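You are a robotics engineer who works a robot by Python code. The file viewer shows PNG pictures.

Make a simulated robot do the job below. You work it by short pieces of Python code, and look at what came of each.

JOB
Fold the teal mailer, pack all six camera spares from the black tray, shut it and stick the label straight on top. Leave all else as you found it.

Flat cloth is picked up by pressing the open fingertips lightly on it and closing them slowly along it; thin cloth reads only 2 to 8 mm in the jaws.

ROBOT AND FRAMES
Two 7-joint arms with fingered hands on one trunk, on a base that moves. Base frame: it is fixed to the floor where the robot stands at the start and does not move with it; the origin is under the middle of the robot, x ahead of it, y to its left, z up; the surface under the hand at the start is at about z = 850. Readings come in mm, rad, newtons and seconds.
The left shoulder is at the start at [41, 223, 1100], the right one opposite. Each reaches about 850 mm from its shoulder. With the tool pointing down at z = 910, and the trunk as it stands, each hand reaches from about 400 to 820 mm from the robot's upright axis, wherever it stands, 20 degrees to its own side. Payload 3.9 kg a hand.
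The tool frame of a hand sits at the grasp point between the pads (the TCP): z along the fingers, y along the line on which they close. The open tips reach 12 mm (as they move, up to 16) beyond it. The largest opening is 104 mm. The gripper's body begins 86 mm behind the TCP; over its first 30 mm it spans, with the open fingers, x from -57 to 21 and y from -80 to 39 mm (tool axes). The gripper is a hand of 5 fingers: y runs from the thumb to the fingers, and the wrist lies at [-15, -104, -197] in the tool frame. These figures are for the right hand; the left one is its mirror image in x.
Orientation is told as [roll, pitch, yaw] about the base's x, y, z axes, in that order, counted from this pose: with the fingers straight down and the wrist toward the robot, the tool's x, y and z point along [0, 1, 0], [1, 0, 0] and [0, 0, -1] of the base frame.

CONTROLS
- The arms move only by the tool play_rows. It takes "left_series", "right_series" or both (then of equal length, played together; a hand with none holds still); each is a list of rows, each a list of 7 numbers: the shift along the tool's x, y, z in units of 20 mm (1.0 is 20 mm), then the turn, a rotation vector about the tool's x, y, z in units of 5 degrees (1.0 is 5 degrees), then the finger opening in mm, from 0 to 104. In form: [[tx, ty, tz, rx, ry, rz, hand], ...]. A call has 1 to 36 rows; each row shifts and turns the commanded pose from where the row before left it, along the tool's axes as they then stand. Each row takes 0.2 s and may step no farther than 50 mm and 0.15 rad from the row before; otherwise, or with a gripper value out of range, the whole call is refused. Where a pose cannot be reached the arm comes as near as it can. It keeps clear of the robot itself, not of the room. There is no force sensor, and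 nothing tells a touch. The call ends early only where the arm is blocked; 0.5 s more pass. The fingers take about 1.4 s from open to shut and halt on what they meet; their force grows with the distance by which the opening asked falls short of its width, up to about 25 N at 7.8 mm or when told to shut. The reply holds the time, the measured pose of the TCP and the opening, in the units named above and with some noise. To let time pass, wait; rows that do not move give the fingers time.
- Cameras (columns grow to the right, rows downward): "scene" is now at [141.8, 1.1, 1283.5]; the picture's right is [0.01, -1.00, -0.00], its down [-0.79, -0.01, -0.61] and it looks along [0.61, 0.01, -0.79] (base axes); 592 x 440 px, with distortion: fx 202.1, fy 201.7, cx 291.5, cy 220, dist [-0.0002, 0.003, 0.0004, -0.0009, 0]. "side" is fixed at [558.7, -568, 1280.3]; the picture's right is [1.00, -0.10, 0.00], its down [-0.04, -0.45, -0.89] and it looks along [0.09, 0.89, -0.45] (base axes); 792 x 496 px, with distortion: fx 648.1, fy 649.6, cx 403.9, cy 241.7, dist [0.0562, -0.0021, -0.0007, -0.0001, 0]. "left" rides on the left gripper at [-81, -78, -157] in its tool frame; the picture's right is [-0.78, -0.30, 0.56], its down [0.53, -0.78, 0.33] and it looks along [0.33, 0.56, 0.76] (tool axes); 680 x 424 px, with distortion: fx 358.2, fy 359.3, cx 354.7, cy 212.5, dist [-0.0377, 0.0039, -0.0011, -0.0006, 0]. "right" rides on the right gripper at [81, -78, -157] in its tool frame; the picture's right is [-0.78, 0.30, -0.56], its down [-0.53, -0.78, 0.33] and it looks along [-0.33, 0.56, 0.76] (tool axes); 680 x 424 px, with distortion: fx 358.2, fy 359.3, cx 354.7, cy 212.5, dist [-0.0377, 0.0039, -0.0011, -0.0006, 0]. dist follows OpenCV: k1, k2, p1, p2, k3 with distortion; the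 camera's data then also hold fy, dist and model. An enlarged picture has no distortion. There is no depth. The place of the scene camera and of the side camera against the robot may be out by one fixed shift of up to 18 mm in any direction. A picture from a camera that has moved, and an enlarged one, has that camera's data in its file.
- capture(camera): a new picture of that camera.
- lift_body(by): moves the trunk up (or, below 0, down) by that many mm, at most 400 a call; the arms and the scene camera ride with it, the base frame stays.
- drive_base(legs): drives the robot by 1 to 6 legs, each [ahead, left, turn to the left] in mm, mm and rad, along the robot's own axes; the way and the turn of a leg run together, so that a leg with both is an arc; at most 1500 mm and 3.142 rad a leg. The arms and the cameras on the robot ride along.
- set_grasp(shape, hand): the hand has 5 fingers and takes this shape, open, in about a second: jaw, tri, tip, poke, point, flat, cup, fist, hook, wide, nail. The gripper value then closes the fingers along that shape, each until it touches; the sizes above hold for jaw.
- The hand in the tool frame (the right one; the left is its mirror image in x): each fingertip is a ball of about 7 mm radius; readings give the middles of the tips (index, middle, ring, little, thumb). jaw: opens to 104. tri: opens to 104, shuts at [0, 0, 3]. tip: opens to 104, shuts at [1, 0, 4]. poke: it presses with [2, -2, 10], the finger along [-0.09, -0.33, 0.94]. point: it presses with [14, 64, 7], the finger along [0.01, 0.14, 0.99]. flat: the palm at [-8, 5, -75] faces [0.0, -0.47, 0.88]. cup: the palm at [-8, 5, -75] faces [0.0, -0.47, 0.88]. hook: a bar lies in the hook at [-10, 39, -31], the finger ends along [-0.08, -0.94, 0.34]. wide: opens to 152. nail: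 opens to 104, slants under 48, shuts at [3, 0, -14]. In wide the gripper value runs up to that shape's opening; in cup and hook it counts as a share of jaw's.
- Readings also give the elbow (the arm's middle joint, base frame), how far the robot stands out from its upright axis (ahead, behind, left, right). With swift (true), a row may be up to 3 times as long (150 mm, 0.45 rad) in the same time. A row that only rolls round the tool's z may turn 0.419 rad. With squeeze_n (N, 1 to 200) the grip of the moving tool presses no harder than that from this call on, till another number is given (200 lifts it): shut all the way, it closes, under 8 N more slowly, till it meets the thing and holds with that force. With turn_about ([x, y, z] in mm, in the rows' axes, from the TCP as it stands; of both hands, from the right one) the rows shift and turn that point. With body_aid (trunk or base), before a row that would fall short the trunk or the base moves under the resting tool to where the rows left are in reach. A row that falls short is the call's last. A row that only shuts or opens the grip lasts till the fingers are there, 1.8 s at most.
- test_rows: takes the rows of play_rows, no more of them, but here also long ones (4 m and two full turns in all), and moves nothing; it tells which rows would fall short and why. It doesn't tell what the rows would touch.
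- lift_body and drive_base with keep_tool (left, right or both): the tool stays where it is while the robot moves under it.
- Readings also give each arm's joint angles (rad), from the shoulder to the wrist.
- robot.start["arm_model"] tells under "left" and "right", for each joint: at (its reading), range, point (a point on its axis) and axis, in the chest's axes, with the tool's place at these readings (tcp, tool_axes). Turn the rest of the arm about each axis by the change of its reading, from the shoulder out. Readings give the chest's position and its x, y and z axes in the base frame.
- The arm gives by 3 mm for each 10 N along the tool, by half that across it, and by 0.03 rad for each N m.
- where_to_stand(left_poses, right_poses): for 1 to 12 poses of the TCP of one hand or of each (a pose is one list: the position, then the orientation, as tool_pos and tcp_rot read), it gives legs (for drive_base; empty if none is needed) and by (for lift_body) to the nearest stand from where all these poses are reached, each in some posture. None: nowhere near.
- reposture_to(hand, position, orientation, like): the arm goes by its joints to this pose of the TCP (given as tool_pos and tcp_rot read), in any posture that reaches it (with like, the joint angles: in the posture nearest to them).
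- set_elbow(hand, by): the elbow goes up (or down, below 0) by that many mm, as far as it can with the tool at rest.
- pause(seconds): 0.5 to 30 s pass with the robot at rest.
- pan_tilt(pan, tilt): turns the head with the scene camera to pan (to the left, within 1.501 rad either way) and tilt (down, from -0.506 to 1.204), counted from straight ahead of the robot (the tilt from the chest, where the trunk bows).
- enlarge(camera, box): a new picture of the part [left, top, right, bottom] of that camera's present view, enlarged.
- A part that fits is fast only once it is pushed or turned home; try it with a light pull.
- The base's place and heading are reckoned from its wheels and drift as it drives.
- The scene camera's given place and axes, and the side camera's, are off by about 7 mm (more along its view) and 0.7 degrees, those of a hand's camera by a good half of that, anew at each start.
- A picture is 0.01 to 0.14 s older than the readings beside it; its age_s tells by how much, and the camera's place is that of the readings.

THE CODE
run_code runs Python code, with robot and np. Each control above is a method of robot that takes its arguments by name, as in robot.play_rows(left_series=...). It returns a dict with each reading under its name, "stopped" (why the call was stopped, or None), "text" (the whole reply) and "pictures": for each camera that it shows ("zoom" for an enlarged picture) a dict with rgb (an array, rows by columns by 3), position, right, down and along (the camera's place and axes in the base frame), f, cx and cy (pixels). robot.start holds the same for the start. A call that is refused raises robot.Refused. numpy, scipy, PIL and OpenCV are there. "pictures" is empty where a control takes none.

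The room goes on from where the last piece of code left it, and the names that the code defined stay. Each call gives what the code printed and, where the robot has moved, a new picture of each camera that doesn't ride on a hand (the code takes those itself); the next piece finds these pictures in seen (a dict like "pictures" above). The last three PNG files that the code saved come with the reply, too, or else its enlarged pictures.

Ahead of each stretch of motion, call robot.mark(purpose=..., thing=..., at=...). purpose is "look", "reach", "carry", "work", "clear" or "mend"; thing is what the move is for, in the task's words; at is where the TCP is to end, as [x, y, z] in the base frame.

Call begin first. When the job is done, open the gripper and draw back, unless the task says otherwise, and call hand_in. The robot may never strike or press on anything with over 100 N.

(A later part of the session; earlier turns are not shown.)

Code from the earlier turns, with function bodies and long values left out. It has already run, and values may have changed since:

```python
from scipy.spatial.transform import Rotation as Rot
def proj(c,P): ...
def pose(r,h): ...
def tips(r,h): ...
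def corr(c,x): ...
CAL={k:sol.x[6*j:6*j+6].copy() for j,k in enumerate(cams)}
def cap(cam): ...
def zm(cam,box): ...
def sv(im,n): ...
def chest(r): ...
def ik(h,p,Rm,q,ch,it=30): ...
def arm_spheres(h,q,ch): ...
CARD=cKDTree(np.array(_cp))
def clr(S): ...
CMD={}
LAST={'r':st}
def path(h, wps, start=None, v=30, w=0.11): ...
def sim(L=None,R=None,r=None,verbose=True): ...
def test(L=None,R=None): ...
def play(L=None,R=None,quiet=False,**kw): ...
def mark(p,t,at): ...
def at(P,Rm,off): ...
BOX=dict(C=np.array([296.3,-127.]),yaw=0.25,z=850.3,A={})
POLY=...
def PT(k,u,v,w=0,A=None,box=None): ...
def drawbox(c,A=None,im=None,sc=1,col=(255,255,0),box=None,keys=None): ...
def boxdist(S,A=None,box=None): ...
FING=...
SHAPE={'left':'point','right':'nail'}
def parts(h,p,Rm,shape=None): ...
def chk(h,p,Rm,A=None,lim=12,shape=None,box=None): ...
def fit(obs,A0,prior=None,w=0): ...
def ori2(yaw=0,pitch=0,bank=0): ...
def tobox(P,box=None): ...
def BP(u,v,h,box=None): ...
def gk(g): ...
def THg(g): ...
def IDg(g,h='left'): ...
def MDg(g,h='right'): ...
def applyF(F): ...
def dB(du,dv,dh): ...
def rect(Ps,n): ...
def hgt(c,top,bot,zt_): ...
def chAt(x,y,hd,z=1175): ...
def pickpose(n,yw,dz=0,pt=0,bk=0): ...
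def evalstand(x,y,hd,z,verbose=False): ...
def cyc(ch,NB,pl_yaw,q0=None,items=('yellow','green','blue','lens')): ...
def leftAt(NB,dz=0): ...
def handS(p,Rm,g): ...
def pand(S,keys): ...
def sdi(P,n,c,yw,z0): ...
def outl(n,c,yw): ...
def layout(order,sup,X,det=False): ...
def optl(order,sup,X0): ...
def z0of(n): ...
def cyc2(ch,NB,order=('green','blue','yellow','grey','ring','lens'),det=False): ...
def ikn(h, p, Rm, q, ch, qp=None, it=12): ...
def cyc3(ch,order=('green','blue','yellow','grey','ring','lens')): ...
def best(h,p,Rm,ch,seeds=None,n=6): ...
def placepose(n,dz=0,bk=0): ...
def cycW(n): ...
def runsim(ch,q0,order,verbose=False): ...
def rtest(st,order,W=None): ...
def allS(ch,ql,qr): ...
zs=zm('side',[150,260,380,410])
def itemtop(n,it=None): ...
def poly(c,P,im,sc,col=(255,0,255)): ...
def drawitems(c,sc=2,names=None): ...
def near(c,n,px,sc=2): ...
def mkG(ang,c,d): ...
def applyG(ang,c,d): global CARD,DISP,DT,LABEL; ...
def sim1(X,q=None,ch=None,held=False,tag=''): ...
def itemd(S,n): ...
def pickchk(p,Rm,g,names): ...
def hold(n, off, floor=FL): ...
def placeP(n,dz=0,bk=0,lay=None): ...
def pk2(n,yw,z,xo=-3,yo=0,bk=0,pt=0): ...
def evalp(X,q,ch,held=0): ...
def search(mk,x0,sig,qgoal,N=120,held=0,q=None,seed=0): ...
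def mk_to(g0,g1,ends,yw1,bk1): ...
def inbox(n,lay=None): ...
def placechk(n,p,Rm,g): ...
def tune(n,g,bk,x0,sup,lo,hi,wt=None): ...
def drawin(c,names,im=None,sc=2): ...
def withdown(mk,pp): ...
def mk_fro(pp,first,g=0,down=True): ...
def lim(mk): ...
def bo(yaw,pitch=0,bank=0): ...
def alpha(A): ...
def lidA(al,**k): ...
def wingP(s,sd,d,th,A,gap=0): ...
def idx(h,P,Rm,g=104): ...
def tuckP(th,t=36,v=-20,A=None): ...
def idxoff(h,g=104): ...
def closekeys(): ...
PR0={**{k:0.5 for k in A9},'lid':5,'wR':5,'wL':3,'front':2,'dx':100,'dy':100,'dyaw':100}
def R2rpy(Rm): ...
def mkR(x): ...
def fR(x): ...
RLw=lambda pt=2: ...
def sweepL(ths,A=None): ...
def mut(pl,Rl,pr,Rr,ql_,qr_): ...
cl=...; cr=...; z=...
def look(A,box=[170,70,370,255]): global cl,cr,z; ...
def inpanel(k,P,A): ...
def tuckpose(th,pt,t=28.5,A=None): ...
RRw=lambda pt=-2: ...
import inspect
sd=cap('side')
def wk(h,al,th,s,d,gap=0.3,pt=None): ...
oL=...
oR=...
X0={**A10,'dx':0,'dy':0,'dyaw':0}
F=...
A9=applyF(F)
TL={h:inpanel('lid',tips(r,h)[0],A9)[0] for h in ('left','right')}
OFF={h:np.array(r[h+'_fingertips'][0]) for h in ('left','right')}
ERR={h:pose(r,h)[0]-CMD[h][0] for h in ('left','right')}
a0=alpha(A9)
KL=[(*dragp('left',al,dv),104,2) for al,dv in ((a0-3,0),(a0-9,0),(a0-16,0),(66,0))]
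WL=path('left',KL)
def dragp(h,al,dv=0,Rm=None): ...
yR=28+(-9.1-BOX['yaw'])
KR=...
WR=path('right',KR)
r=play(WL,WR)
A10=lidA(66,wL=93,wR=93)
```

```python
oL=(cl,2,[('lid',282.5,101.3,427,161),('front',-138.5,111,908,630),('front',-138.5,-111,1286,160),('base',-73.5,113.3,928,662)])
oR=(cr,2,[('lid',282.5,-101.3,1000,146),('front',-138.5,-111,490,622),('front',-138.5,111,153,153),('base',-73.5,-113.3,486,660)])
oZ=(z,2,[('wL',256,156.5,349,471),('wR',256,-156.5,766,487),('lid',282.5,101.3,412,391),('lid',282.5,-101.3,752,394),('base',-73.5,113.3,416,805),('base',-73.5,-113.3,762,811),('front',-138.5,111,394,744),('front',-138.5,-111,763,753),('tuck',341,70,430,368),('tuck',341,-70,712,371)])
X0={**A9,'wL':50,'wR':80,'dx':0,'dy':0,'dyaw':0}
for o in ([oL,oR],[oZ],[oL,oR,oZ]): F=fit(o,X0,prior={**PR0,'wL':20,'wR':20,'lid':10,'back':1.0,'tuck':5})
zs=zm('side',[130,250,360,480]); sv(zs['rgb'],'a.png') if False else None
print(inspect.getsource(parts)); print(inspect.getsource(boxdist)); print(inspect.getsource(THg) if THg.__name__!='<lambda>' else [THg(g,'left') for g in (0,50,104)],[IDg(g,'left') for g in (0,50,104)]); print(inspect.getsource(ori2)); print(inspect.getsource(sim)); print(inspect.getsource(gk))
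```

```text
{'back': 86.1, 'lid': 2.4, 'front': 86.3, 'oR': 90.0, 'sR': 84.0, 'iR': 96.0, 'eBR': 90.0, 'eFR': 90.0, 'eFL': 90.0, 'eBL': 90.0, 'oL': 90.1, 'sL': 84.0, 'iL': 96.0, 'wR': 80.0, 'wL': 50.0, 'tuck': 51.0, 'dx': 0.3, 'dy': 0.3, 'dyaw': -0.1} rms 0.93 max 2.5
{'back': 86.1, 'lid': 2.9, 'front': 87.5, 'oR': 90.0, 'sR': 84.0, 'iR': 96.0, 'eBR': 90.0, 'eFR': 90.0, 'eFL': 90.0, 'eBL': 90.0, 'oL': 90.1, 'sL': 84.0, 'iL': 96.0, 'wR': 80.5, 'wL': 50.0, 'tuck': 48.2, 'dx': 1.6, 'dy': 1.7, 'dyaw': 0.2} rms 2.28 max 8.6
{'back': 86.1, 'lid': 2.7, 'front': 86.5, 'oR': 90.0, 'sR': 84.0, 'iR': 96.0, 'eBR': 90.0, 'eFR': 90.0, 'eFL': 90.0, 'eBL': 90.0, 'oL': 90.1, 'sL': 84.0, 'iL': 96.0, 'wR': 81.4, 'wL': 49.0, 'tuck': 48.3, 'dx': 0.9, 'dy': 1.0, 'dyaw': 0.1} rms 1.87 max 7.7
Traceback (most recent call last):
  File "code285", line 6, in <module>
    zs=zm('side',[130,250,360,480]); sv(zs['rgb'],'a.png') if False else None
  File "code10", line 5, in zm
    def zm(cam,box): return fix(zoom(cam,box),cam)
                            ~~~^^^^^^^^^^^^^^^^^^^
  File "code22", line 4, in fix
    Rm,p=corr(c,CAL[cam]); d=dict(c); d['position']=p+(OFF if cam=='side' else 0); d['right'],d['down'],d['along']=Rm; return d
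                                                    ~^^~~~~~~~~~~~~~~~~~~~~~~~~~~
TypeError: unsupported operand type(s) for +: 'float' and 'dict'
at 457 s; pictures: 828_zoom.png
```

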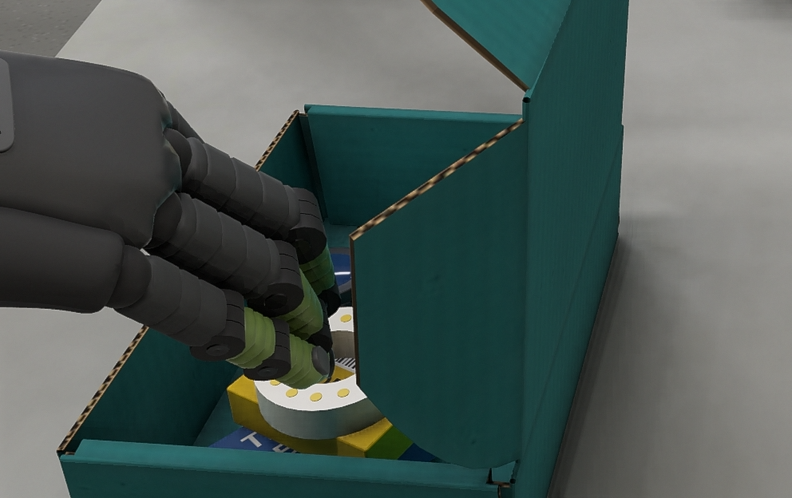

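```python
TIPO=OFF
c0=seen['side']; Rm_,p_=corr(c0,CAL['side']); OFF=np.array(sd['position'])-p_; print('OFF',OFF)
import types
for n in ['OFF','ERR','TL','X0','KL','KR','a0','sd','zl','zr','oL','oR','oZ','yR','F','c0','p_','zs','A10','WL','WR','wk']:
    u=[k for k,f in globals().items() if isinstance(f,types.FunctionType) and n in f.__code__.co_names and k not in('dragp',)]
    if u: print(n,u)
zs=zm('side',[230,420,340,490]); sv(zs['rgb'] if False else drawbox(zs,{**A9,'wR':81},sc=2),'a.png')
from PIL import Image
Image.fromarray(zs['rgb']).resize((1584,992),Image.LANCZOS).save('a.png')
z2=zm('scene',[285,165,335,215]); Image.fromarray(z2['rgb']).resize((1184,880),Image.LANCZOS).save('b.png')
z3=zm('left',[440,0,560,75]); Image.fromarray(z3['rgb']).resize((1360,846),Image.LANCZOS).save('c.png')
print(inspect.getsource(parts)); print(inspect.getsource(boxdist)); print([THg(g,'left') for g in (0,50,104)],[IDg(g,'left') for g in (0,50,104)]); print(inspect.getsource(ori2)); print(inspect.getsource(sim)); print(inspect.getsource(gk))
```

```text
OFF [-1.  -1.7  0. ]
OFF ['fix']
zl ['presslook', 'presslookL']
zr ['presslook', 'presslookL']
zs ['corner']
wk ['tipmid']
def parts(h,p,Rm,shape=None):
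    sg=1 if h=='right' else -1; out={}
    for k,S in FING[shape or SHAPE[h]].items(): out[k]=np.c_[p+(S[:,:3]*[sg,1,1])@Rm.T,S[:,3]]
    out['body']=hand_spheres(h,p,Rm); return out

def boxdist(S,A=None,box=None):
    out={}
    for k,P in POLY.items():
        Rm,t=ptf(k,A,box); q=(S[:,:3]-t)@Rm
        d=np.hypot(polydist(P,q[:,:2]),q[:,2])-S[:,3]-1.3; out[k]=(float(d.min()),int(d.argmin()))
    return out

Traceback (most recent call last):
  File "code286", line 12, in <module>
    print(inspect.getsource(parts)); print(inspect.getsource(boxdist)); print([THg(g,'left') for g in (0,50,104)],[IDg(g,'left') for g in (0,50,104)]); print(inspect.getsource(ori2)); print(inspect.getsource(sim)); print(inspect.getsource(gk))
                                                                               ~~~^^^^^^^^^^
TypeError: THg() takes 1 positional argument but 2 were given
at 462 s; pictures: a.png, b.png, c.png
```

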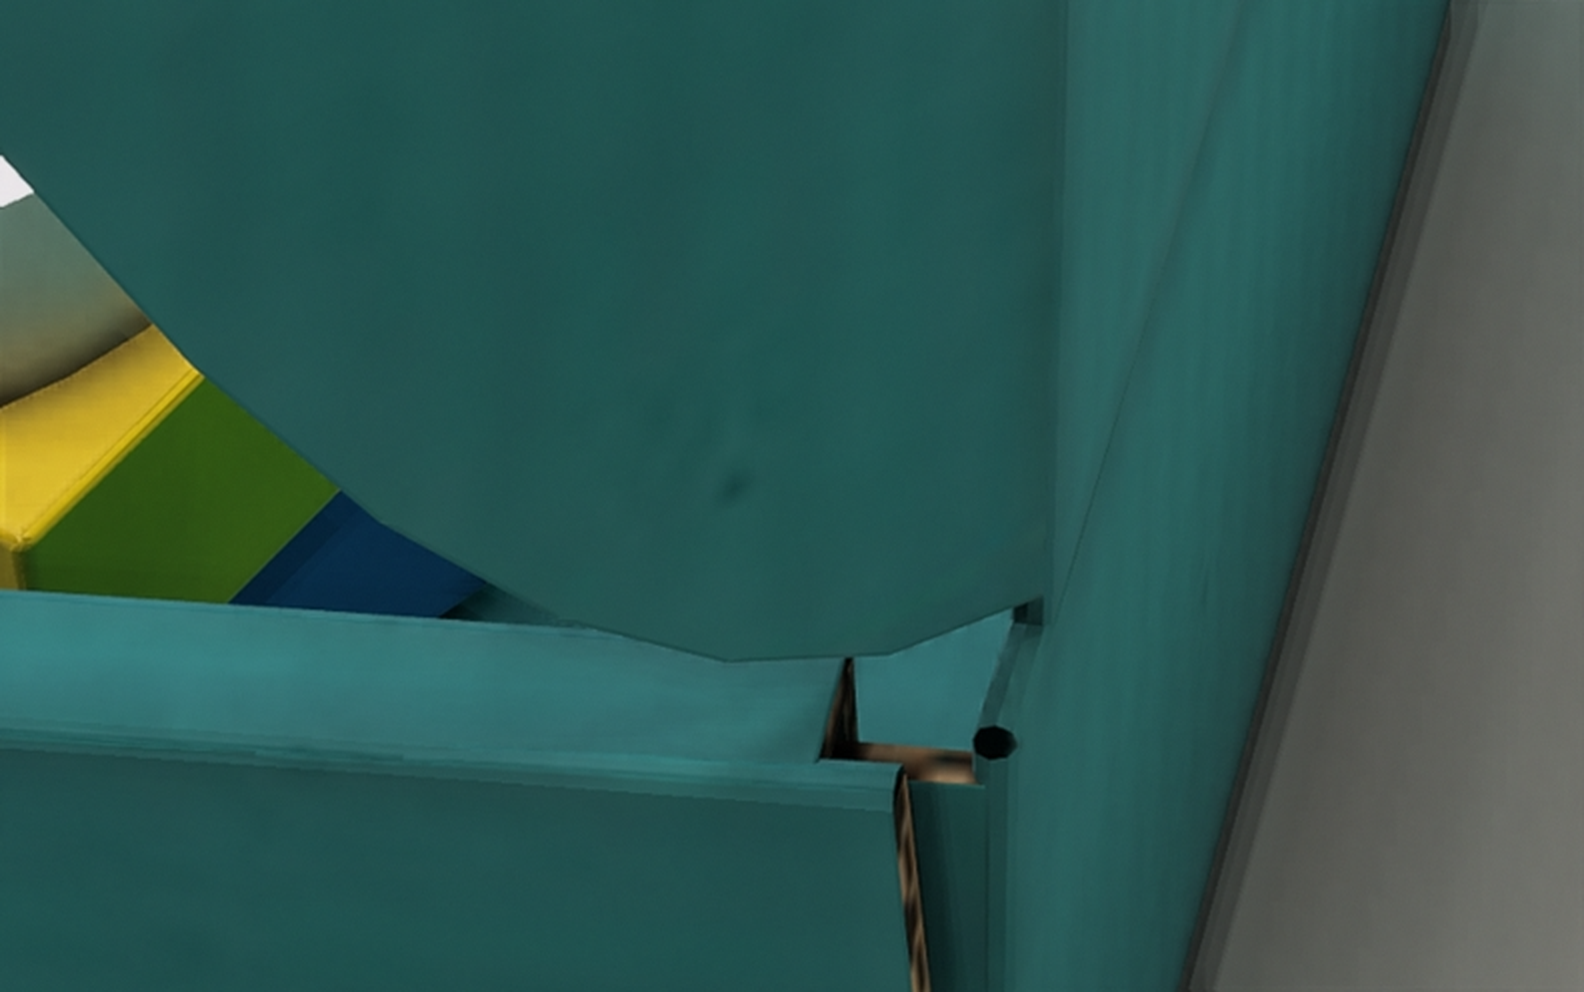

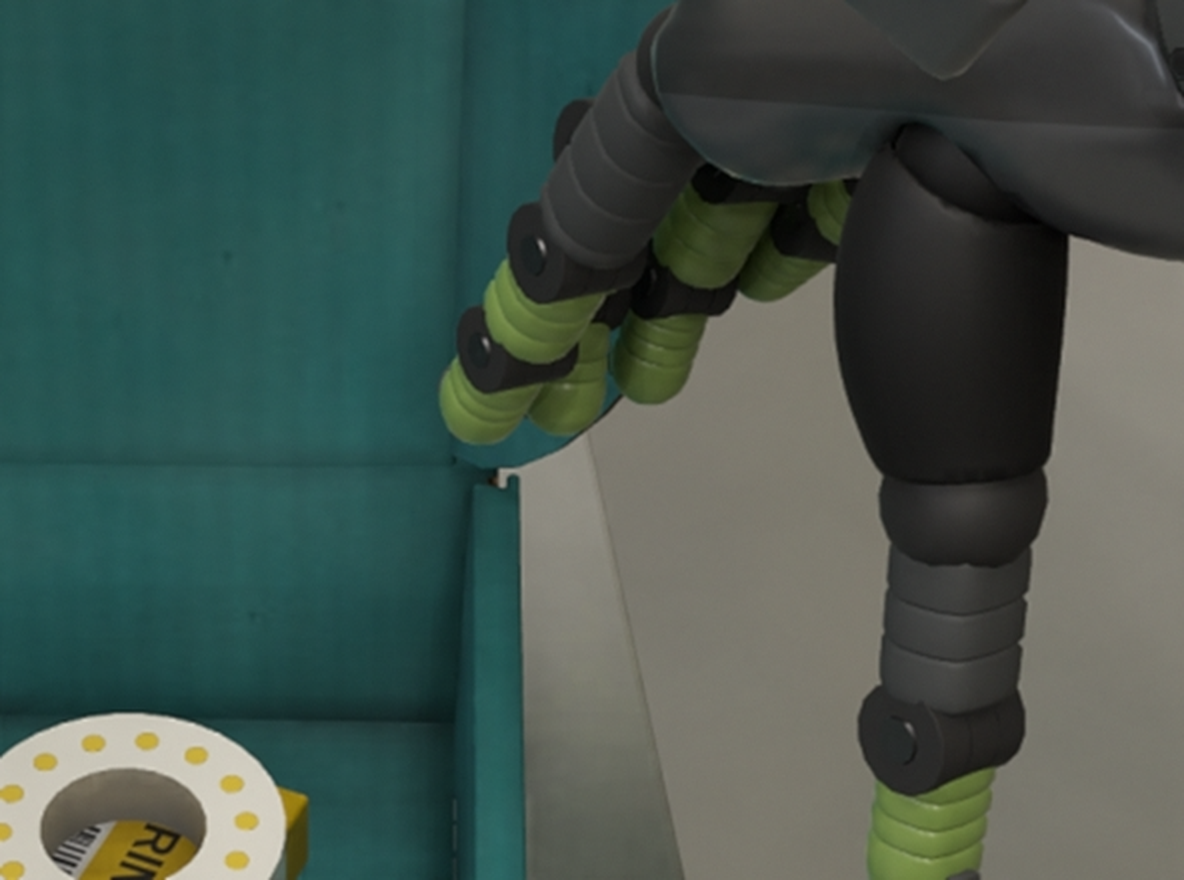

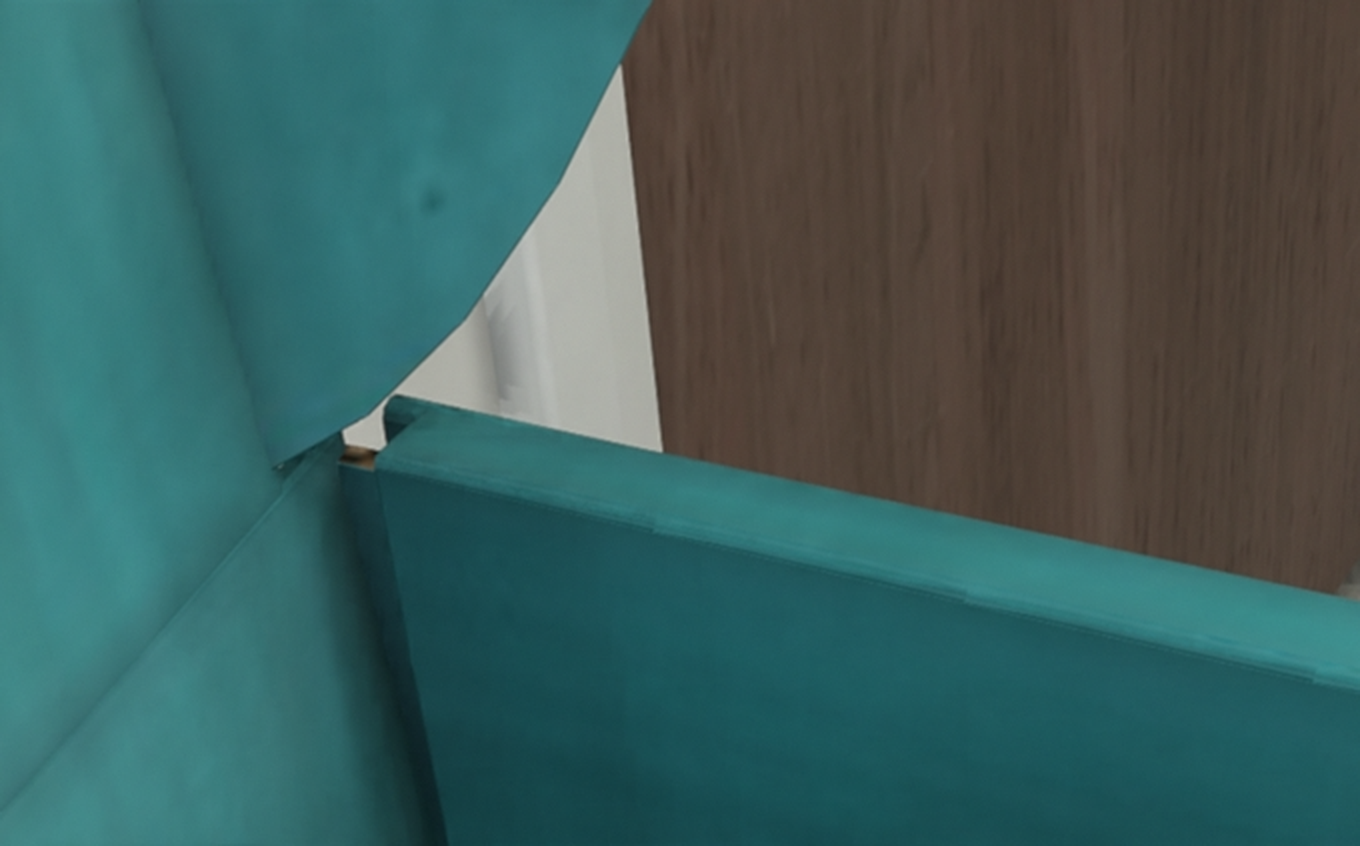

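```python
print(list(FING.keys())); 
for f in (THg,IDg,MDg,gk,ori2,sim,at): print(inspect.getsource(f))
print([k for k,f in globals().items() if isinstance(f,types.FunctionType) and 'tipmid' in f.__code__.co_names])
oZ=(z,2,[o for o in oZ[2] if o[0]!='wR'])
F=fit([oL,oR,oZ],{**X0,'wR':50},prior={**PR0,'wL':20,'wR':20,'lid':10,'back':1.0,'tuck':5})
A9=applyF(F)
sd=cap('side')
for th in (45,50,55,60): print(th,[proj(sd,PT('wR',u,v,0,{**A9,'wR':th}))[0].round(1) for u,v in ((256,-156.5),(202,-156.5),(275,-101.3))])
r=LAST['r']
for h,k in (('left','wL'),('right','wR')): print(h, inpanel(k,tips(r,h),A9).round(1), chk(h,*CMD[h][:2],A9,15))
print(POLY['wL'],POLY['tuck'])
```

```text
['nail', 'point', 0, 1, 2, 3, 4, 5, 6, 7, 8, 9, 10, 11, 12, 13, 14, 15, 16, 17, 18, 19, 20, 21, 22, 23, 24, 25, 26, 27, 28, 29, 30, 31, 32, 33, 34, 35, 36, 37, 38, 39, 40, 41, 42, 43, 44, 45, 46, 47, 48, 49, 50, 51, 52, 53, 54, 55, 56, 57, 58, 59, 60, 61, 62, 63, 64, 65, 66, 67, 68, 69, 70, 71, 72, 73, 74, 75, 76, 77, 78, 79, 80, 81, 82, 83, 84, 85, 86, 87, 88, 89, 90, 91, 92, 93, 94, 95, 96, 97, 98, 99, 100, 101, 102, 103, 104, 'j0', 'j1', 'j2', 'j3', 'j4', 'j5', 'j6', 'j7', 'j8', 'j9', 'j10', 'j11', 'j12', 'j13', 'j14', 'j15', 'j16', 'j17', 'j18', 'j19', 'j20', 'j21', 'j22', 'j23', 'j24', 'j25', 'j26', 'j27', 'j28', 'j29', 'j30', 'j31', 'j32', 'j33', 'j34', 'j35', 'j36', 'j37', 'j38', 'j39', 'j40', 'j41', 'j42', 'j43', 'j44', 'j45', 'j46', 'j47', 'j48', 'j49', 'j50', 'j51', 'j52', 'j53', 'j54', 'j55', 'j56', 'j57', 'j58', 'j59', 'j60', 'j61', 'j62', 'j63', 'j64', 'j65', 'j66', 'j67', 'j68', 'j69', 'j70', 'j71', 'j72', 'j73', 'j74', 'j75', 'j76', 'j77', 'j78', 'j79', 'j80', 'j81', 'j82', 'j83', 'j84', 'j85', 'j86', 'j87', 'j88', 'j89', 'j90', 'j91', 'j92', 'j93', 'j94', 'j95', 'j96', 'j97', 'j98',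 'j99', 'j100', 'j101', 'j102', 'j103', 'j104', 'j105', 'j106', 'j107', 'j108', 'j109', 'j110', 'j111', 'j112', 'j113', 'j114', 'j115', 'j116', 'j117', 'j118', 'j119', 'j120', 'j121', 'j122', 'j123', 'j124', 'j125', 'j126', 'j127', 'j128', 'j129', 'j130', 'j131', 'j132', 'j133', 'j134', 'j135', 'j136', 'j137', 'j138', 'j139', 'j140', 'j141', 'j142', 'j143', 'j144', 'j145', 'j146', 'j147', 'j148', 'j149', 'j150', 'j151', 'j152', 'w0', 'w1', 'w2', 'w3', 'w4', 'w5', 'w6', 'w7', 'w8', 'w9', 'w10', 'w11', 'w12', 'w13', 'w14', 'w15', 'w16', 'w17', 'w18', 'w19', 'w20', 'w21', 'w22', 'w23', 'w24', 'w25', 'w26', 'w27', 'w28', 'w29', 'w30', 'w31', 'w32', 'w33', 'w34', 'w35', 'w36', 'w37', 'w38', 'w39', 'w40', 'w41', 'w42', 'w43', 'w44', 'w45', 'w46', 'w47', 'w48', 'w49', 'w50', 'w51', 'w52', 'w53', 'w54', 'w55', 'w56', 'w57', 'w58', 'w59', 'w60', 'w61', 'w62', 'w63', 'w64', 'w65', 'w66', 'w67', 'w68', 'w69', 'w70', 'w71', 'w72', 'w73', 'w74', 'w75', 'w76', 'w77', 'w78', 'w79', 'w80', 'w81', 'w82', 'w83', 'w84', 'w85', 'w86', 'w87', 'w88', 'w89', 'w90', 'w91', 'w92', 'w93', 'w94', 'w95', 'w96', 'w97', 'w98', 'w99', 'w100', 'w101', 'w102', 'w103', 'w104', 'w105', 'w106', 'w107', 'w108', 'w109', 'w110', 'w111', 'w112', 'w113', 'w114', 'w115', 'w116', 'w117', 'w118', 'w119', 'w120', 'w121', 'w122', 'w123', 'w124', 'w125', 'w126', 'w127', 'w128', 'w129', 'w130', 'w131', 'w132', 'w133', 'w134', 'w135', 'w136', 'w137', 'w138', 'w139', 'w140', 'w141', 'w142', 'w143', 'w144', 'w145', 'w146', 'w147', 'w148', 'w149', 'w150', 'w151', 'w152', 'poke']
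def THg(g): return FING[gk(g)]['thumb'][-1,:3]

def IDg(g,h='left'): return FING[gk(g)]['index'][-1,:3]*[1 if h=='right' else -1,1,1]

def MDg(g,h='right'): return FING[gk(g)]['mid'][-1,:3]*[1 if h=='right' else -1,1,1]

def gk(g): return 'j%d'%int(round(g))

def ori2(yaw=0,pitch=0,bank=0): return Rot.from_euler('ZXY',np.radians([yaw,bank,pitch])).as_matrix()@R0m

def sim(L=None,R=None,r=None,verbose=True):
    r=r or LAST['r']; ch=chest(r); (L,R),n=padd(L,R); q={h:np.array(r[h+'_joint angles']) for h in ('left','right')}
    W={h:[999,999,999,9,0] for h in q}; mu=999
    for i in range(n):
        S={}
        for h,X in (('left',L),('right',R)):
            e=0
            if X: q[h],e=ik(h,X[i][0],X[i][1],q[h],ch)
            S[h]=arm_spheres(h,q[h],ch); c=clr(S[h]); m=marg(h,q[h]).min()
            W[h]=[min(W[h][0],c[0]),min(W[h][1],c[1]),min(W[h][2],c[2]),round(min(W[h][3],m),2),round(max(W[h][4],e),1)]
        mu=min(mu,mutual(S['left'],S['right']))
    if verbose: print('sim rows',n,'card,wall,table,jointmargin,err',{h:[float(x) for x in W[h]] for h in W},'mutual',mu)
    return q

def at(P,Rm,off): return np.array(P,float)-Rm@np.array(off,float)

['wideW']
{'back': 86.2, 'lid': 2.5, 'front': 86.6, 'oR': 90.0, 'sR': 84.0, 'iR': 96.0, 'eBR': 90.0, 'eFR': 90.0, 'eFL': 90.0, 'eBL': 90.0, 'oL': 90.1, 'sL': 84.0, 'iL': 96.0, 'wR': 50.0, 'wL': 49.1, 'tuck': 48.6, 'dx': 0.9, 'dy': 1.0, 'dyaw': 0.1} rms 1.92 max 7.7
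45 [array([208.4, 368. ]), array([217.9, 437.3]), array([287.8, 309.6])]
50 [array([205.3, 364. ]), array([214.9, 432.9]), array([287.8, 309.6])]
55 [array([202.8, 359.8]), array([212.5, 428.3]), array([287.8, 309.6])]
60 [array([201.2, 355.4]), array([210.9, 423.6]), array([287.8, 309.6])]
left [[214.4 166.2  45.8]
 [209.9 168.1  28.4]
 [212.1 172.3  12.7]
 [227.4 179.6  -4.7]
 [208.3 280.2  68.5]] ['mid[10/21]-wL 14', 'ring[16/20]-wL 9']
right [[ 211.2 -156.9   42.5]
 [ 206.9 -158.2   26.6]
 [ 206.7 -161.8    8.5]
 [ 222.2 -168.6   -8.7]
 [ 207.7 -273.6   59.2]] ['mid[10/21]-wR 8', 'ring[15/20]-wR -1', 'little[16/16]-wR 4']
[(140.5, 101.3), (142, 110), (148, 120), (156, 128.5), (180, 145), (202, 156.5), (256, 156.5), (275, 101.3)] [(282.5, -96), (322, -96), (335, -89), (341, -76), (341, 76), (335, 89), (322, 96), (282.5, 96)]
at 464 s; pictures: none, as the robot has not moved
```

```python
look(A9); sd=cap('side'); sv(drawbox(sd,A9,sc=2),'b.png')
```

```text
at 468 s; pictures: a.png, c.png, b.png
```

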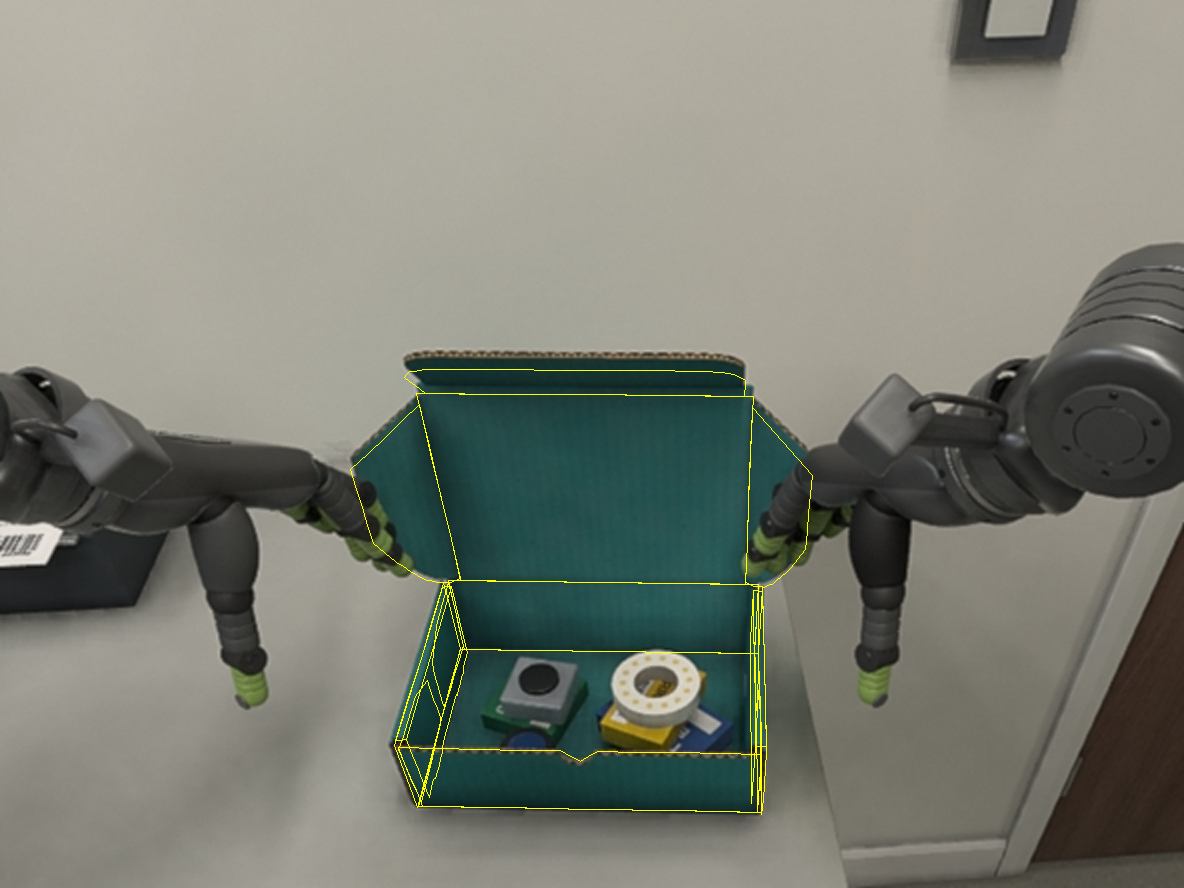

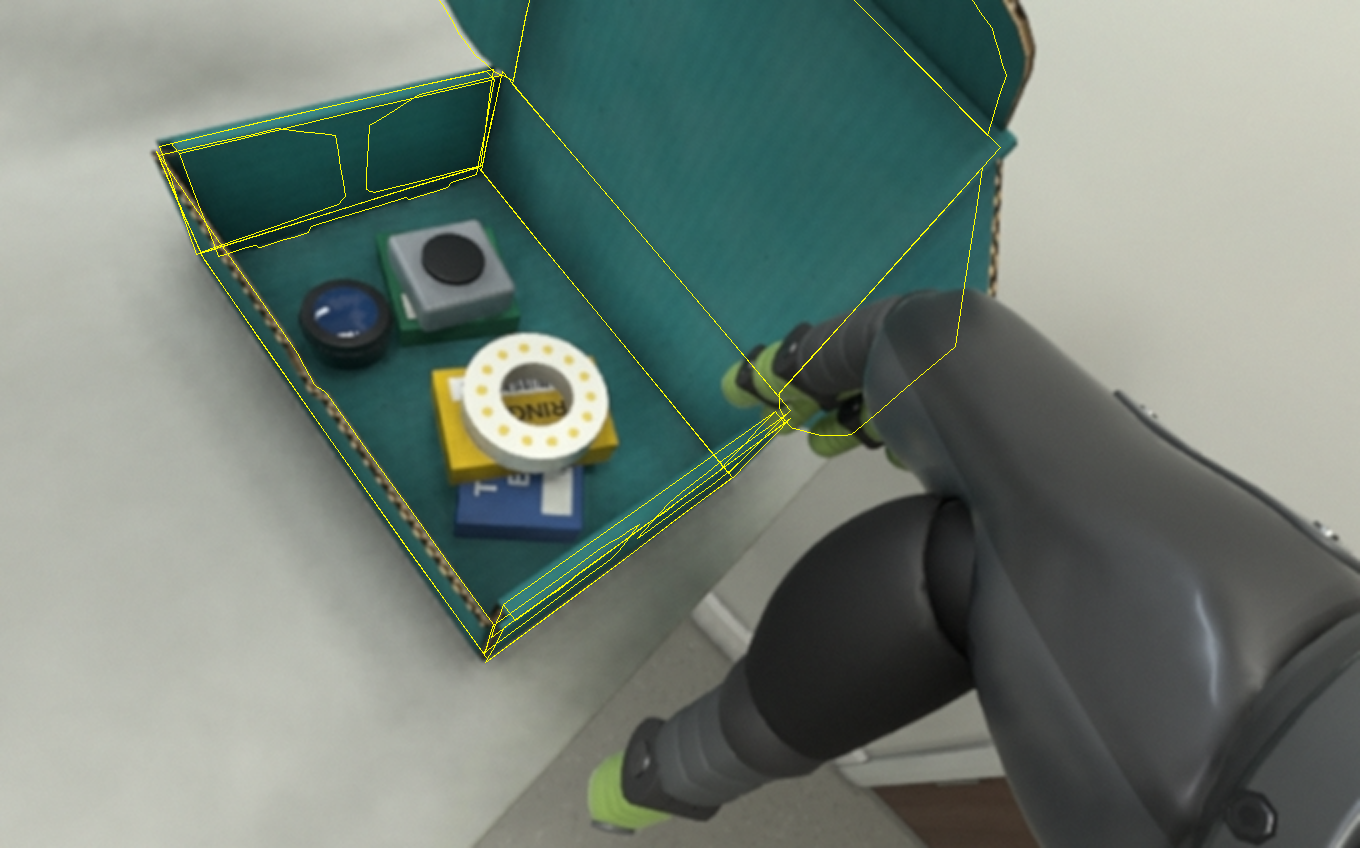

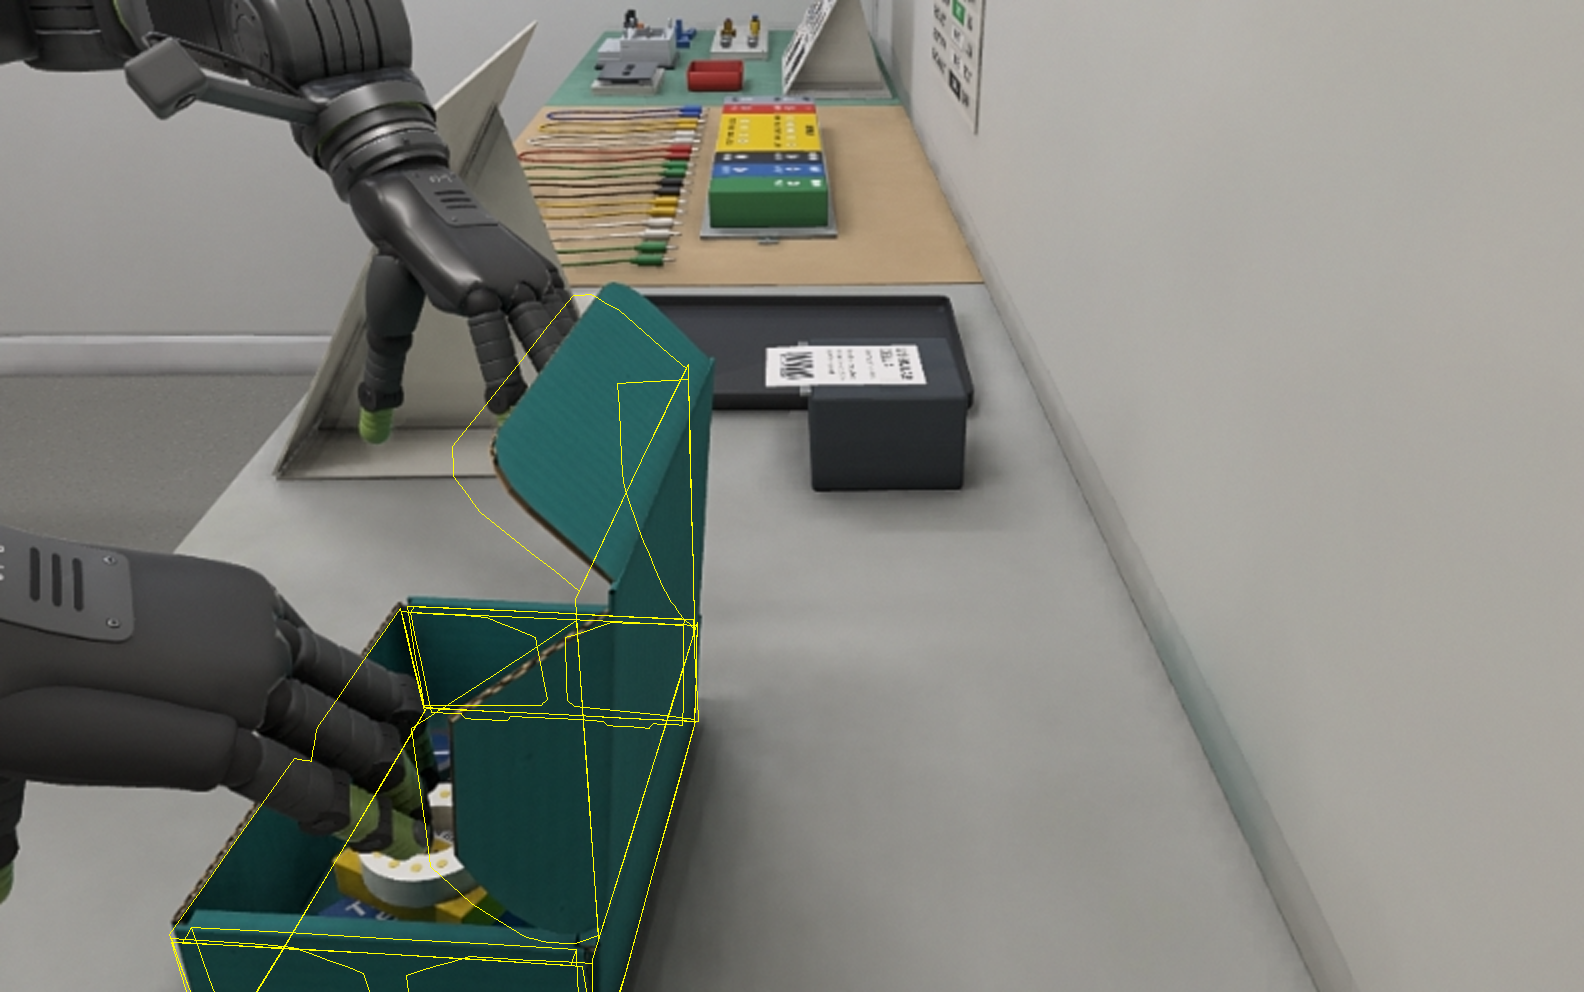

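```python
A9.update(lid=-1.3,wL=47.5,wR=44,tuck=49)
def Rv(ph): return Rot.from_rotvec(np.radians(ph)*dB(0,1,0)).as_matrix()
def THh(g,h): return THg(g)*[1 if h=='right' else -1,1,1]
def strad(h,al,yaw,pitch,bank,g,s,th=93,fr=1,gap=0,d=None,ph=None):
    # thumb on the wing at angle th; forefinger on the lid's back (or thumb at depth d if given)
    sg=1 if h=='right' else -1; sd_='R' if h=='right' else 'L'
    Rm=Rv(fr*(al-90) if ph is None else ph)@bo(sg*yaw,pitch,sg*bank); A=lidA(al,wL=th,wR=th)
    f=lambda dd:at(wingP(s,sd_,dd,th,A,gap),Rm,THh(g,h))
    if d is None:
        w=[inpanel('lid',f(dd)+Rm@IDg(g,h),A)[0][2] for dd in (30,40)]; d=30+10*(-8.35-w[0])/(w[1]-w[0])
    p=f(d); return p,Rm,A,d,inpanel('lid',p+Rm@IDg(g,h),A)[0]
def clear(h,p,Rm,A,g,skip=3):
    o={}
    for k,S in parts(h,p,Rm,gk(g)).items():
        if k in('index','thumb'): S=S[:-skip]
        for pn,(dd,i) in boxdist(S,A).items(): o[k+'-'+pn]=dd
    k=min(o,key=o.get); return round(o[k],1),k
res=[]
for yaw in (25,35,45):
  for pitch in (-10,0,10,20):
    for bank in (0,12,25):
      for g in (36,44,52,60):
        p,Rm,A,d,I=strad('right',90,yaw,pitch,bank,g,110)
        if not(32<d<43 and abs(I[1])<90): continue
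        res.append((clear('right',p,Rm,A,g,5),yaw,pitch,bank,g,round(d),(I[:2]-[138.5,0]).round().tolist()))
res.sort(key=lambda x:-x[0][0])
for x in res[:25]: print(x)
print(FING['j48']['index'][-7:].round(1),FING['j48']['thumb'][-7:].round(1))
```

```text
((9.1, 'mid-lid'), 35, 0, 25, 44, 36, [112.0, -69.0])
((9.1, 'mid-lid'), 35, 0, 25, 52, 42, [112.0, -65.0])
((8.7, 'thumb-wR'), 45, 0, 25, 52, 34, [112.0, -57.0])
((8.4, 'thumb-wR'), 45, 0, 25, 60, 40, [112.0, -51.0])
((7.7, 'thumb-wR'), 35, 10, 25, 44, 33, [103.0, -67.0])
((7.4, 'thumb-wR'), 35, 10, 25, 52, 39, [101.0, -61.0])
((7.3, 'mid-lid'), 25, 0, 12, 36, 35, [110.0, -81.0])
((7.3, 'index-lid'), 35, 0, 12, 44, 36, [110.0, -69.0])
((7.1, 'index-lid'), 25, 0, 12, 44, 42, [110.0, -77.0])
((7.0, 'index-tuck'), 45, -10, 25, 52, 37, [122.0, -61.0])
((6.9, 'index-lid'), 35, -10, 25, 44, 38, [121.0, -73.0])
((6.8, 'mid-lid'), 25, -10, 25, 36, 36, [120.0, -85.0])
((6.8, 'mid-lid'), 25, 0, 25, 44, 42, [112.0, -77.0])
((6.7, 'mid-lid'), 25, 0, 25, 36, 35, [112.0, -81.0])
((6.7, 'mid-lid'), 25, 10, 25, 36, 32, [104.0, -78.0])
((6.7, 'mid-lid'), 25, 10, 25, 44, 39, [103.0, -74.0])
((6.4, 'thumb-wR'), 25, 20, 25, 44, 35, [94.0, -72.0])
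((6.2, 'thumb-wR'), 25, 10, 12, 44, 40, [100.0, -76.0])
((6.2, 'thumb-wR'), 25, 20, 25, 52, 41, [91.0, -67.0])
((6.2, 'index-lid'), 35, 0, 12, 52, 42, [110.0, -64.0])
((6.2, 'index-lid'), 45, 0, 12, 52, 34, [110.0, -57.0])
((5.7, 'thumb-wR'), 25, 10, 12, 36, 33, [102.0, -80.0])
((5.3, 'index-lid'), 45, 0, 12, 60, 40, [110.0, -51.0])
((5.2, 'thumb-wR'), 35, 10, 12, 52, 40, [99.0, -63.0])
((5.1, 'index-lid'), 25, 0, 0, 44, 42, [109.0, -77.0])
[[  6.   38.1 -25.9   8.5]
 [  6.   37.  -19.9   8.2]
 [  6.   36.  -13.9   8. ]
 [  6.   36.  -13.9   8. ]
 [  6.   34.3  -8.1   7.7]
 [  6.   32.5  -2.3   7.3]
 [  6.   30.8   3.5   7. ]] [[  0.  -39.7 -25.4  10. ]
 [  0.  -38.2 -19.8   9.5]
 [  0.  -38.2 -19.8   9.5]
 [  0.  -36.6 -14.2   9.1]
 [  0.  -35.   -8.6   8.8]
 [  0.  -33.4  -2.9   8.4]
 [  0.  -31.8   2.7   8. ]]
at 468 s; pictures: none, as the robot has not moved
```

```python
SP=dict(yaw=35,pitch=-3,bank=22,g=46)
def sk(h,al,th=93,s=110,d=None,gap=1,fr=1,ph=None): return strad(h,al,SP['yaw'],SP['pitch'],SP['bank'],SP['g'],s,th,fr,gap,d,ph)
a0=alpha(A9); W={}; AS={}
for h in ('left','right'):
    sg=1 if h=='left' else -1; th0=A9['wL' if h=='left' else 'wR']
    p0,R0_,_=CMD[h]; I0=tobox(p0+R0_@IDg(104,h))[0]
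    pP,RP,_,_,IP=sk(h,a0,th0,112,42,8); IPb=tobox(pP+RP@IDg(46,h))[0]
    Rh=lambda f:Rot.from_rotvec(f*Rot.from_matrix(RP@R0_.T).as_rotvec()).as_matrix()@R0_
    K=[(at(BP(I0[0]-3,sg*140,I0[2]+22),Rh(.3),IDg(88,h)),Rh(.3),88,2),
       (at(BP(35,sg*166,190),Rh(.6),IDg(68,h)),Rh(.6),68,2),
       (at(BP(92,sg*140,186),Rh(.9),IDg(50,h)),Rh(.9),50,2.5),
       (pP,RP,46,2.5)]
    for f in (0.3,0.6,0.85,1):
        dF=sk(h,88,93,112)[3]; p,Rm,A,d,I=sk(h,a0-(a0-88)*f,th0+f*(93-th0),112,42+(dF-42)*f); K.append((p,Rm,46,1.6)); print(h,f,round(d,1),I.round(1),chk(h,p,Rm,A,3,'j46'))
    p,Rm,A,d,I=sk(h,81,93,109); K.append((p,Rm,46,2)); print(h,I0.round(),IPb.round(),round(d,1),I.round(1))
    W[h]=path(h,K)
    for i,w in enumerate(W[h][:10]): print('  ',i,w[0].round(),round(w[2]),chk(h,w[0],w[1],A9,8,gk(w[2])))
sim(W['left'],W['right'])
for al in (70,55,42,35):
    o=[]
    for h in ('left','right'):
        p,Rm,A,d,I=sk(h,al,93,103); o.append([[p,Rm,46]]); print(h,al,p.round(),np.degrees(R2rpy(Rm)).round(),chk(h,p,Rm,A,6,'j46'))
    X=[path(h,[(*sk(h,a,93,103)[:2],46) for a in np.linspace(80,al,4)],start=W[h][-1]) for h in ('left','right')]
    q=sim(W['left']+X[0],W['right']+X[1]); print({h:q[h].round(2) for h in q})
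```

```text
left 0.3 40.8 [254.9  90.6 -15.7] ['thumb[20/20]-wL 0']
left 0.6 39.7 [254.9  82.2 -11.1] ['index[18/18]-lid 3', 'thumb[20/20]-wL 0']
left 0.85 38.7 [254.9  74.6  -8.9] ['index[18/18]-lid 1', 'thumb[20/20]-wL 0']
left 1 38.1 [254.9  70.1  -8.3] ['index[18/18]-lid 0', 'thumb[20/20]-wL 0']
left [  3. 109. 143.] [115. 103. 178.] 38.1 [251.9  70.1  -8.4]
   0 [ 436.   53. 1003.] 98 []
   1 [ 444.   68. 1016.] 89 []
   2 [ 462.   77. 1031.] 79 []
   3 [ 489.   82. 1042.] 69 []
   4 [ 515.   75. 1042.] 61 []
   5 [ 540.   55. 1040.] 53 []
   6 [ 555.   37. 1038.] 49 []
   7 [ 564.   18. 1034.] 47 []
   8 [ 569.    3. 1031.] 46 []
   9 [ 564.   -5. 1031.] 46 ['thumb[20/20]-wL -0']
right 0.3 40.8 [254.9 -91.9 -16.9] ['thumb[20/20]-wR 0']
right 0.6 39.7 [254.9 -83.  -11.6] ['thumb[20/20]-wR 0']
right 0.85 38.7 [254.9 -75.   -9. ] ['index[18/18]-lid 1', 'thumb[20/20]-wR 0']
right 1 38.1 [254.9 -70.1  -8.3] ['index[18/18]-lid 0', 'thumb[20/20]-wR 0']
right [   9. -102.  139.] [ 118. -104.  178.] 38.1 [251.9 -70.1  -8.3]
   0 [ 390. -249.  999.] 98 []
   1 [ 389. -268. 1012.] 89 []
   2 [ 399. -285. 1029.] 79 []
   3 [ 420. -297. 1042.] 69 []
   4 [ 445. -294. 1042.] 61 []
   5 [ 475. -286. 1040.] 53 []
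   6 [ 497. -277. 1038.] 49 []
   7 [ 515. -265. 1034.] 47 []
   8 [ 525. -252. 1031.] 46 []
   9 [ 522. -242. 1031.] 46 ['thumb[20/20]-wR -1']
sim rows 18 card,wall,table,jointmargin,err {'left': [52.0, 188.0, 202.0, 0.64, 0.0], 'right': [510.0, 227.0, 210.0, 0.73, 0.0]} mutual 179
left 70 [ 500.  -21. 1012.] [-10. -19. -47.] ['index[18/18]-lid 0', 'thumb[20/20]-wL 0']
right 70 [ 466. -203. 1012.] [ 10. -19.  26.] ['index[18/18]-lid 0', 'thumb[20/20]-wR 0']
sim rows 22 card,wall,table,jointmargin,err {'left': [52.0, 188.0, 202.0, 0.64, 0.0], 'right': [502.0, 227.0, 210.0, 0.73, 0.0]} mutual 179
{'left': array([ 1.53,  0.93, -1.51,  1.6 ,  1.74, -0.59, -0.06]), 'right': array([ 1.44,  0.62, -1.37,  1.64,  1.17, -0.71,  0.53])}
left 55 [477. -17. 996.] [ -0. -31. -51.] ['index[18/18]-lid 0', 'thumb[20/20]-wL 0']
right 55 [ 443. -198.  996.] [  0. -31.  30.] ['index[18/18]-lid 0', 'thumb[20/20]-wR 0']
sim rows 23 card,wall,table,jointmargin,err {'left': [52.0, 188.0, 194.0, 0.64, 0.0], 'right': [496.0, 227.0, 194.0, 0.65, 0.0]} mutual 179
{'left': array([ 1.45,  1.06, -1.57,  1.83,  1.27, -0.28,  0.21]), 'right': array([ 1.28,  0.7 , -1.35,  1.87,  0.61, -0.63,  0.8 ])}
left 42 [461. -14. 978.] [ 11. -40. -58.] ['index[18/18]-lid 0', 'thumb[20/20]-wL 0']
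right 42 [ 427. -195.  978.] [-11. -40.  37.] ['index[18/18]-lid 0', 'thumb[20/20]-wR 0']
sim rows 26 card,wall,table,jointmargin,err {'left': [52.0, 188.0, 146.0, 0.57, 0.0], 'right': [491.0, 227.0, 141.0, 0.54, 0.0]} mutual 179
{'left': array([ 1.01,  1.1 , -1.19,  1.94,  0.57, -0.19,  0.56]), 'right': array([ 1.03,  0.71, -1.23,  1.97,  0.13, -0.6 ,  0.9 ])}
left 35 [454. -12. 967.] [ 18. -45. -62.] ['index[18/18]-lid 0', 'thumb[20/20]-wL 0']
right 35 [ 420. -194.  967.] [-18. -45.  41.] ['index[18/18]-lid 0', 'thumb[20/20]-wR 0']
sim rows 27 card,wall,table,jointmargin,err {'left': [52.0, 188.0, 112.0, 0.56, 0.1], 'right': [489.0, 227.0, 108.0, 0.53, 0.0]} mutual 179
{'left': array([ 0.71,  1.05, -0.93,  1.96,  0.31, -0.14,  0.61]), 'right': array([ 0.88,  0.7 , -1.16,  1.99, -0.12, -0.55,  0.93])}
at 468 s; pictures: none, as the robot has not moved
```

```python
for fr in (0.5,0.65):
  for al in (60,42,35):
    X=[path(h,[(*sk(h,a,93,110,fr=fr)[:2],46) for a in np.linspace(78,al,4)],start=W[h][-1]) for h in ('left','right')]
    p,Rm,A,d,I=sk('right',al,93,110,fr=fr)
    q=sim(W['left']+X[0],W['right']+X[1],verbose=False); print(fr,al,round(d),I.round(),chk('right',p,Rm,A,7,'j46'),{h:q[h].round(2).tolist() for h in q})
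r=LAST['r']; ch=chest(r); q=np.array(r['left_joint angles'])
for w in W['left']:
    q,e=ik('left',w[0],w[1],q,ch); S=arm_spheres('left',q,ch); cc=[clr(S[i:i+1])[0] for i in range(len(S))]; i=int(np.argmin(cc)); print(cc[i],i,len(S),S[i].round(),end=' | ')
print(CARD if np.size(CARD)<40 else '')
```

```text
0.5 60 38 [241. -70.  -8.] ['index[18/18]-lid 0', 'thumb[20/20]-wR 0'] {'left': [1.54, 0.94, -1.52, 1.61, 1.77, -0.65, -0.03], 'right': [1.44, 0.62, -1.38, 1.65, 1.24, -0.75, 0.53]}
0.5 42 36 [233. -70.  -8.] ['index[18/18]-lid 0', 'mid[20/20]-lid 6', 'thumb[20/20]-wR 0'] {'left': [1.48, 1.03, -1.58, 1.79, 1.54, -0.42, 0.08], 'right': [1.34, 0.69, -1.41, 1.82, 0.87, -0.66, 0.74]}
0.5 35 35 [231. -70.  -8.] ['index[18/18]-lid 0', 'mid[20/20]-lid 5', 'thumb[20/20]-wR 0'] {'left': [1.45, 1.06, -1.6, 1.83, 1.4, -0.34, 0.15], 'right': [1.28, 0.7, -1.39, 1.86, 0.71, -0.64, 0.8]}
0.65 60 38 [244. -70.  -8.] ['index[18/18]-lid 0', 'thumb[20/20]-wR 0'] {'left': [1.53, 0.97, -1.53, 1.67, 1.71, -0.57, -0.01], 'right': [1.42, 0.65, -1.39, 1.71, 1.12, -0.71, 0.59]}
0.65 42 37 [239. -70.  -8.] ['index[18/18]-lid 0', 'mid[20/20]-lid 7', 'thumb[20/20]-wR 0'] {'left': [1.45, 1.07, -1.59, 1.86, 1.29, -0.3, 0.22], 'right': [1.27, 0.71, -1.37, 1.89, 0.63, -0.64, 0.82]}
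0.65 35 37 [237. -70.  -8.] ['index[18/18]-lid 0', 'mid[20/20]-lid 7', 'thumb[20/20]-wR 0'] {'left': [1.34, 1.1, -1.53, 1.9, 1.01, -0.24, 0.39], 'right': [1.18, 0.72, -1.34, 1.93, 0.45, -0.63, 0.87]}
80 25 78 [ 324.  233. 1187.   45.] | 71 25 78 [ 335.  248. 1195.   45.] | 65 25 78 [ 356.  256. 1205.   45.] | 59 24 78 [ 367.  270. 1209.   45.] | 53 23 78 [ 375.  269. 1204.   45.] | 52 21 78 [ 361.  263. 1195.   45.] | 55 19 78 [ 355.  247. 1191.   48.] | 64 19 78 [ 366.  225. 1189.   48.] | 74 19 78 [ 371.  208. 1187.   48.] | 72 19 78 [ 368.  211. 1186.   48.] | 65 19 78 [ 359.  224. 1185.   48.] | 63 19 78 [ 353.  230. 1184.   48.] | 62 19 78 [ 349.  233. 1184.   48.] | 62 19 78 [ 345.  236. 1183.   48.] | 62 19 78 [ 343.  236. 1183.   48.] | 62 19 78 [ 341.  238. 1182.   48.] | 60 19 78 [ 330.  249. 1179.   48.] | 60 19 78 [ 320.  259. 1174.   48.] |
at 468 s; pictures: none, as the robot has not moved
```

```python
W1={};W2={}
for h in ('left','right'):
    sg=1 if h=='left' else -1; th0=A9['wL' if h=='left' else 'wR']
    p0,R0_,_=CMD[h]; I0=tobox(p0+R0_@IDg(104,h))[0]
    pP,RP,_,_,IP=sk(h,a0,th0,111,42,8,fr=.6)
    Rh=lambda f:Rot.from_rotvec(f*Rot.from_matrix(RP@R0_.T).as_rotvec()).as_matrix()@R0_
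    K=[(at(BP(I0[0]-2,sg*137,I0[2]+20),Rh(.2),IDg(90,h)),Rh(.2),90,2),
       (at(BP(35,sg*160,188),Rh(.5),IDg(72,h)),Rh(.5),72,2),
       (at(BP(92,sg*137,186),Rh(.85),IDg(54,h)),Rh(.85),54,2.5),
       (pP,RP,46,2.5)]
    dF=sk(h,88,93,111,fr=.6)[3]
    for f in (0.3,0.6,0.85,1):
        p,Rm,A,d,I=sk(h,a0-(a0-88)*f,th0+f*(93-th0),111,42+(dF-42)*f,fr=.6); K.append((p,Rm,46,1.75))
    p,Rm,A,d,I=sk(h,81,93,109,fr=.6); K.append((p,Rm,46,2))
    X=path(h,K); W1[h]=X[:9]; W2[h]=X[9:]
    print(h,len(X),[(round(w[2],1),chk(h,w[0],w[1],A9,6,gk(w[2]))) for w in X[:10]])
test(W1['left']+W2['left'],W1['right']+W2['right'])
mark('mend','lid and its wings: grip anew after the fingertips slid off',W2['right'][-1][0]); r=play(W1['left']+W2['left'],W1['right']+W2['right'])
SHAPE['left']=SHAPE['right']='j46'
A10=lidA(81,wL=93,wR=93)
for h in ('left','right'): print(h, inpanel('lid',tips(r,h),A10)[[0,4]].round(1))
look(A10)
```

```text
left 18 [(98.2, []), (90.0, []), (81.0, []), (72.0, []), (63.8, []), (56.6, []), (51.8, []), (47.8, []), (46.0, []), (46.0, ['thumb[20/20]-wL -4'])]
right 18 [(98.2, []), (90.0, []), (81.0, []), (72.0, []), (63.8, []), (56.6, []), (51.8, []), (47.8, []), (46.0, []), (46.0, ['thumb[20/20]-wR -5'])]
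every row is in reach
left fingertips at the last pose, as now bent (base frame): [[554.0, -69.0, 1030.0], [567.0, -60.0, 1024.0], [579.0, -48.0, 1022.0], [591.0, -30.0, 1035.0], [476.0, 17.0, 1015.0]]
right fingertips at the last pose, as now bent (base frame): [[534.0, -178.0, 1030.0], [542.0, -191.0, 1024.0], [549.0, -207.0, 1021.0], [554.0, -227.0, 1035.0], [430.0, -230.0, 1015.0]]
t 474.4 stopped None
  left [ 518.3  -23.8 1024.2] err [0.3 0.4 0.5] [0.3 0.2 0.2] g 45.5 q [1.6, 0.78, -1.47, 1.32, 1.93, -0.91, -0.1] clr (58, 249, 218)
  right [ 484.3 -208.  1024.2] err [-0.  -2.1  0.5] [-0.1  0.  -0. ] g 45.8 q [1.49, 0.5, -1.31, 1.36, 1.52, -0.92, 0.31] clr (513, 282, 217)
left [[248.7  69.   -9.6]
 [247.4 108.7  37.9]]
right [[ 248.7  -71.8   -8.7]
 [ 248.1 -109.8   38.4]]
at 474 s; pictures: scene, side, a.png, b.png, c.png
```

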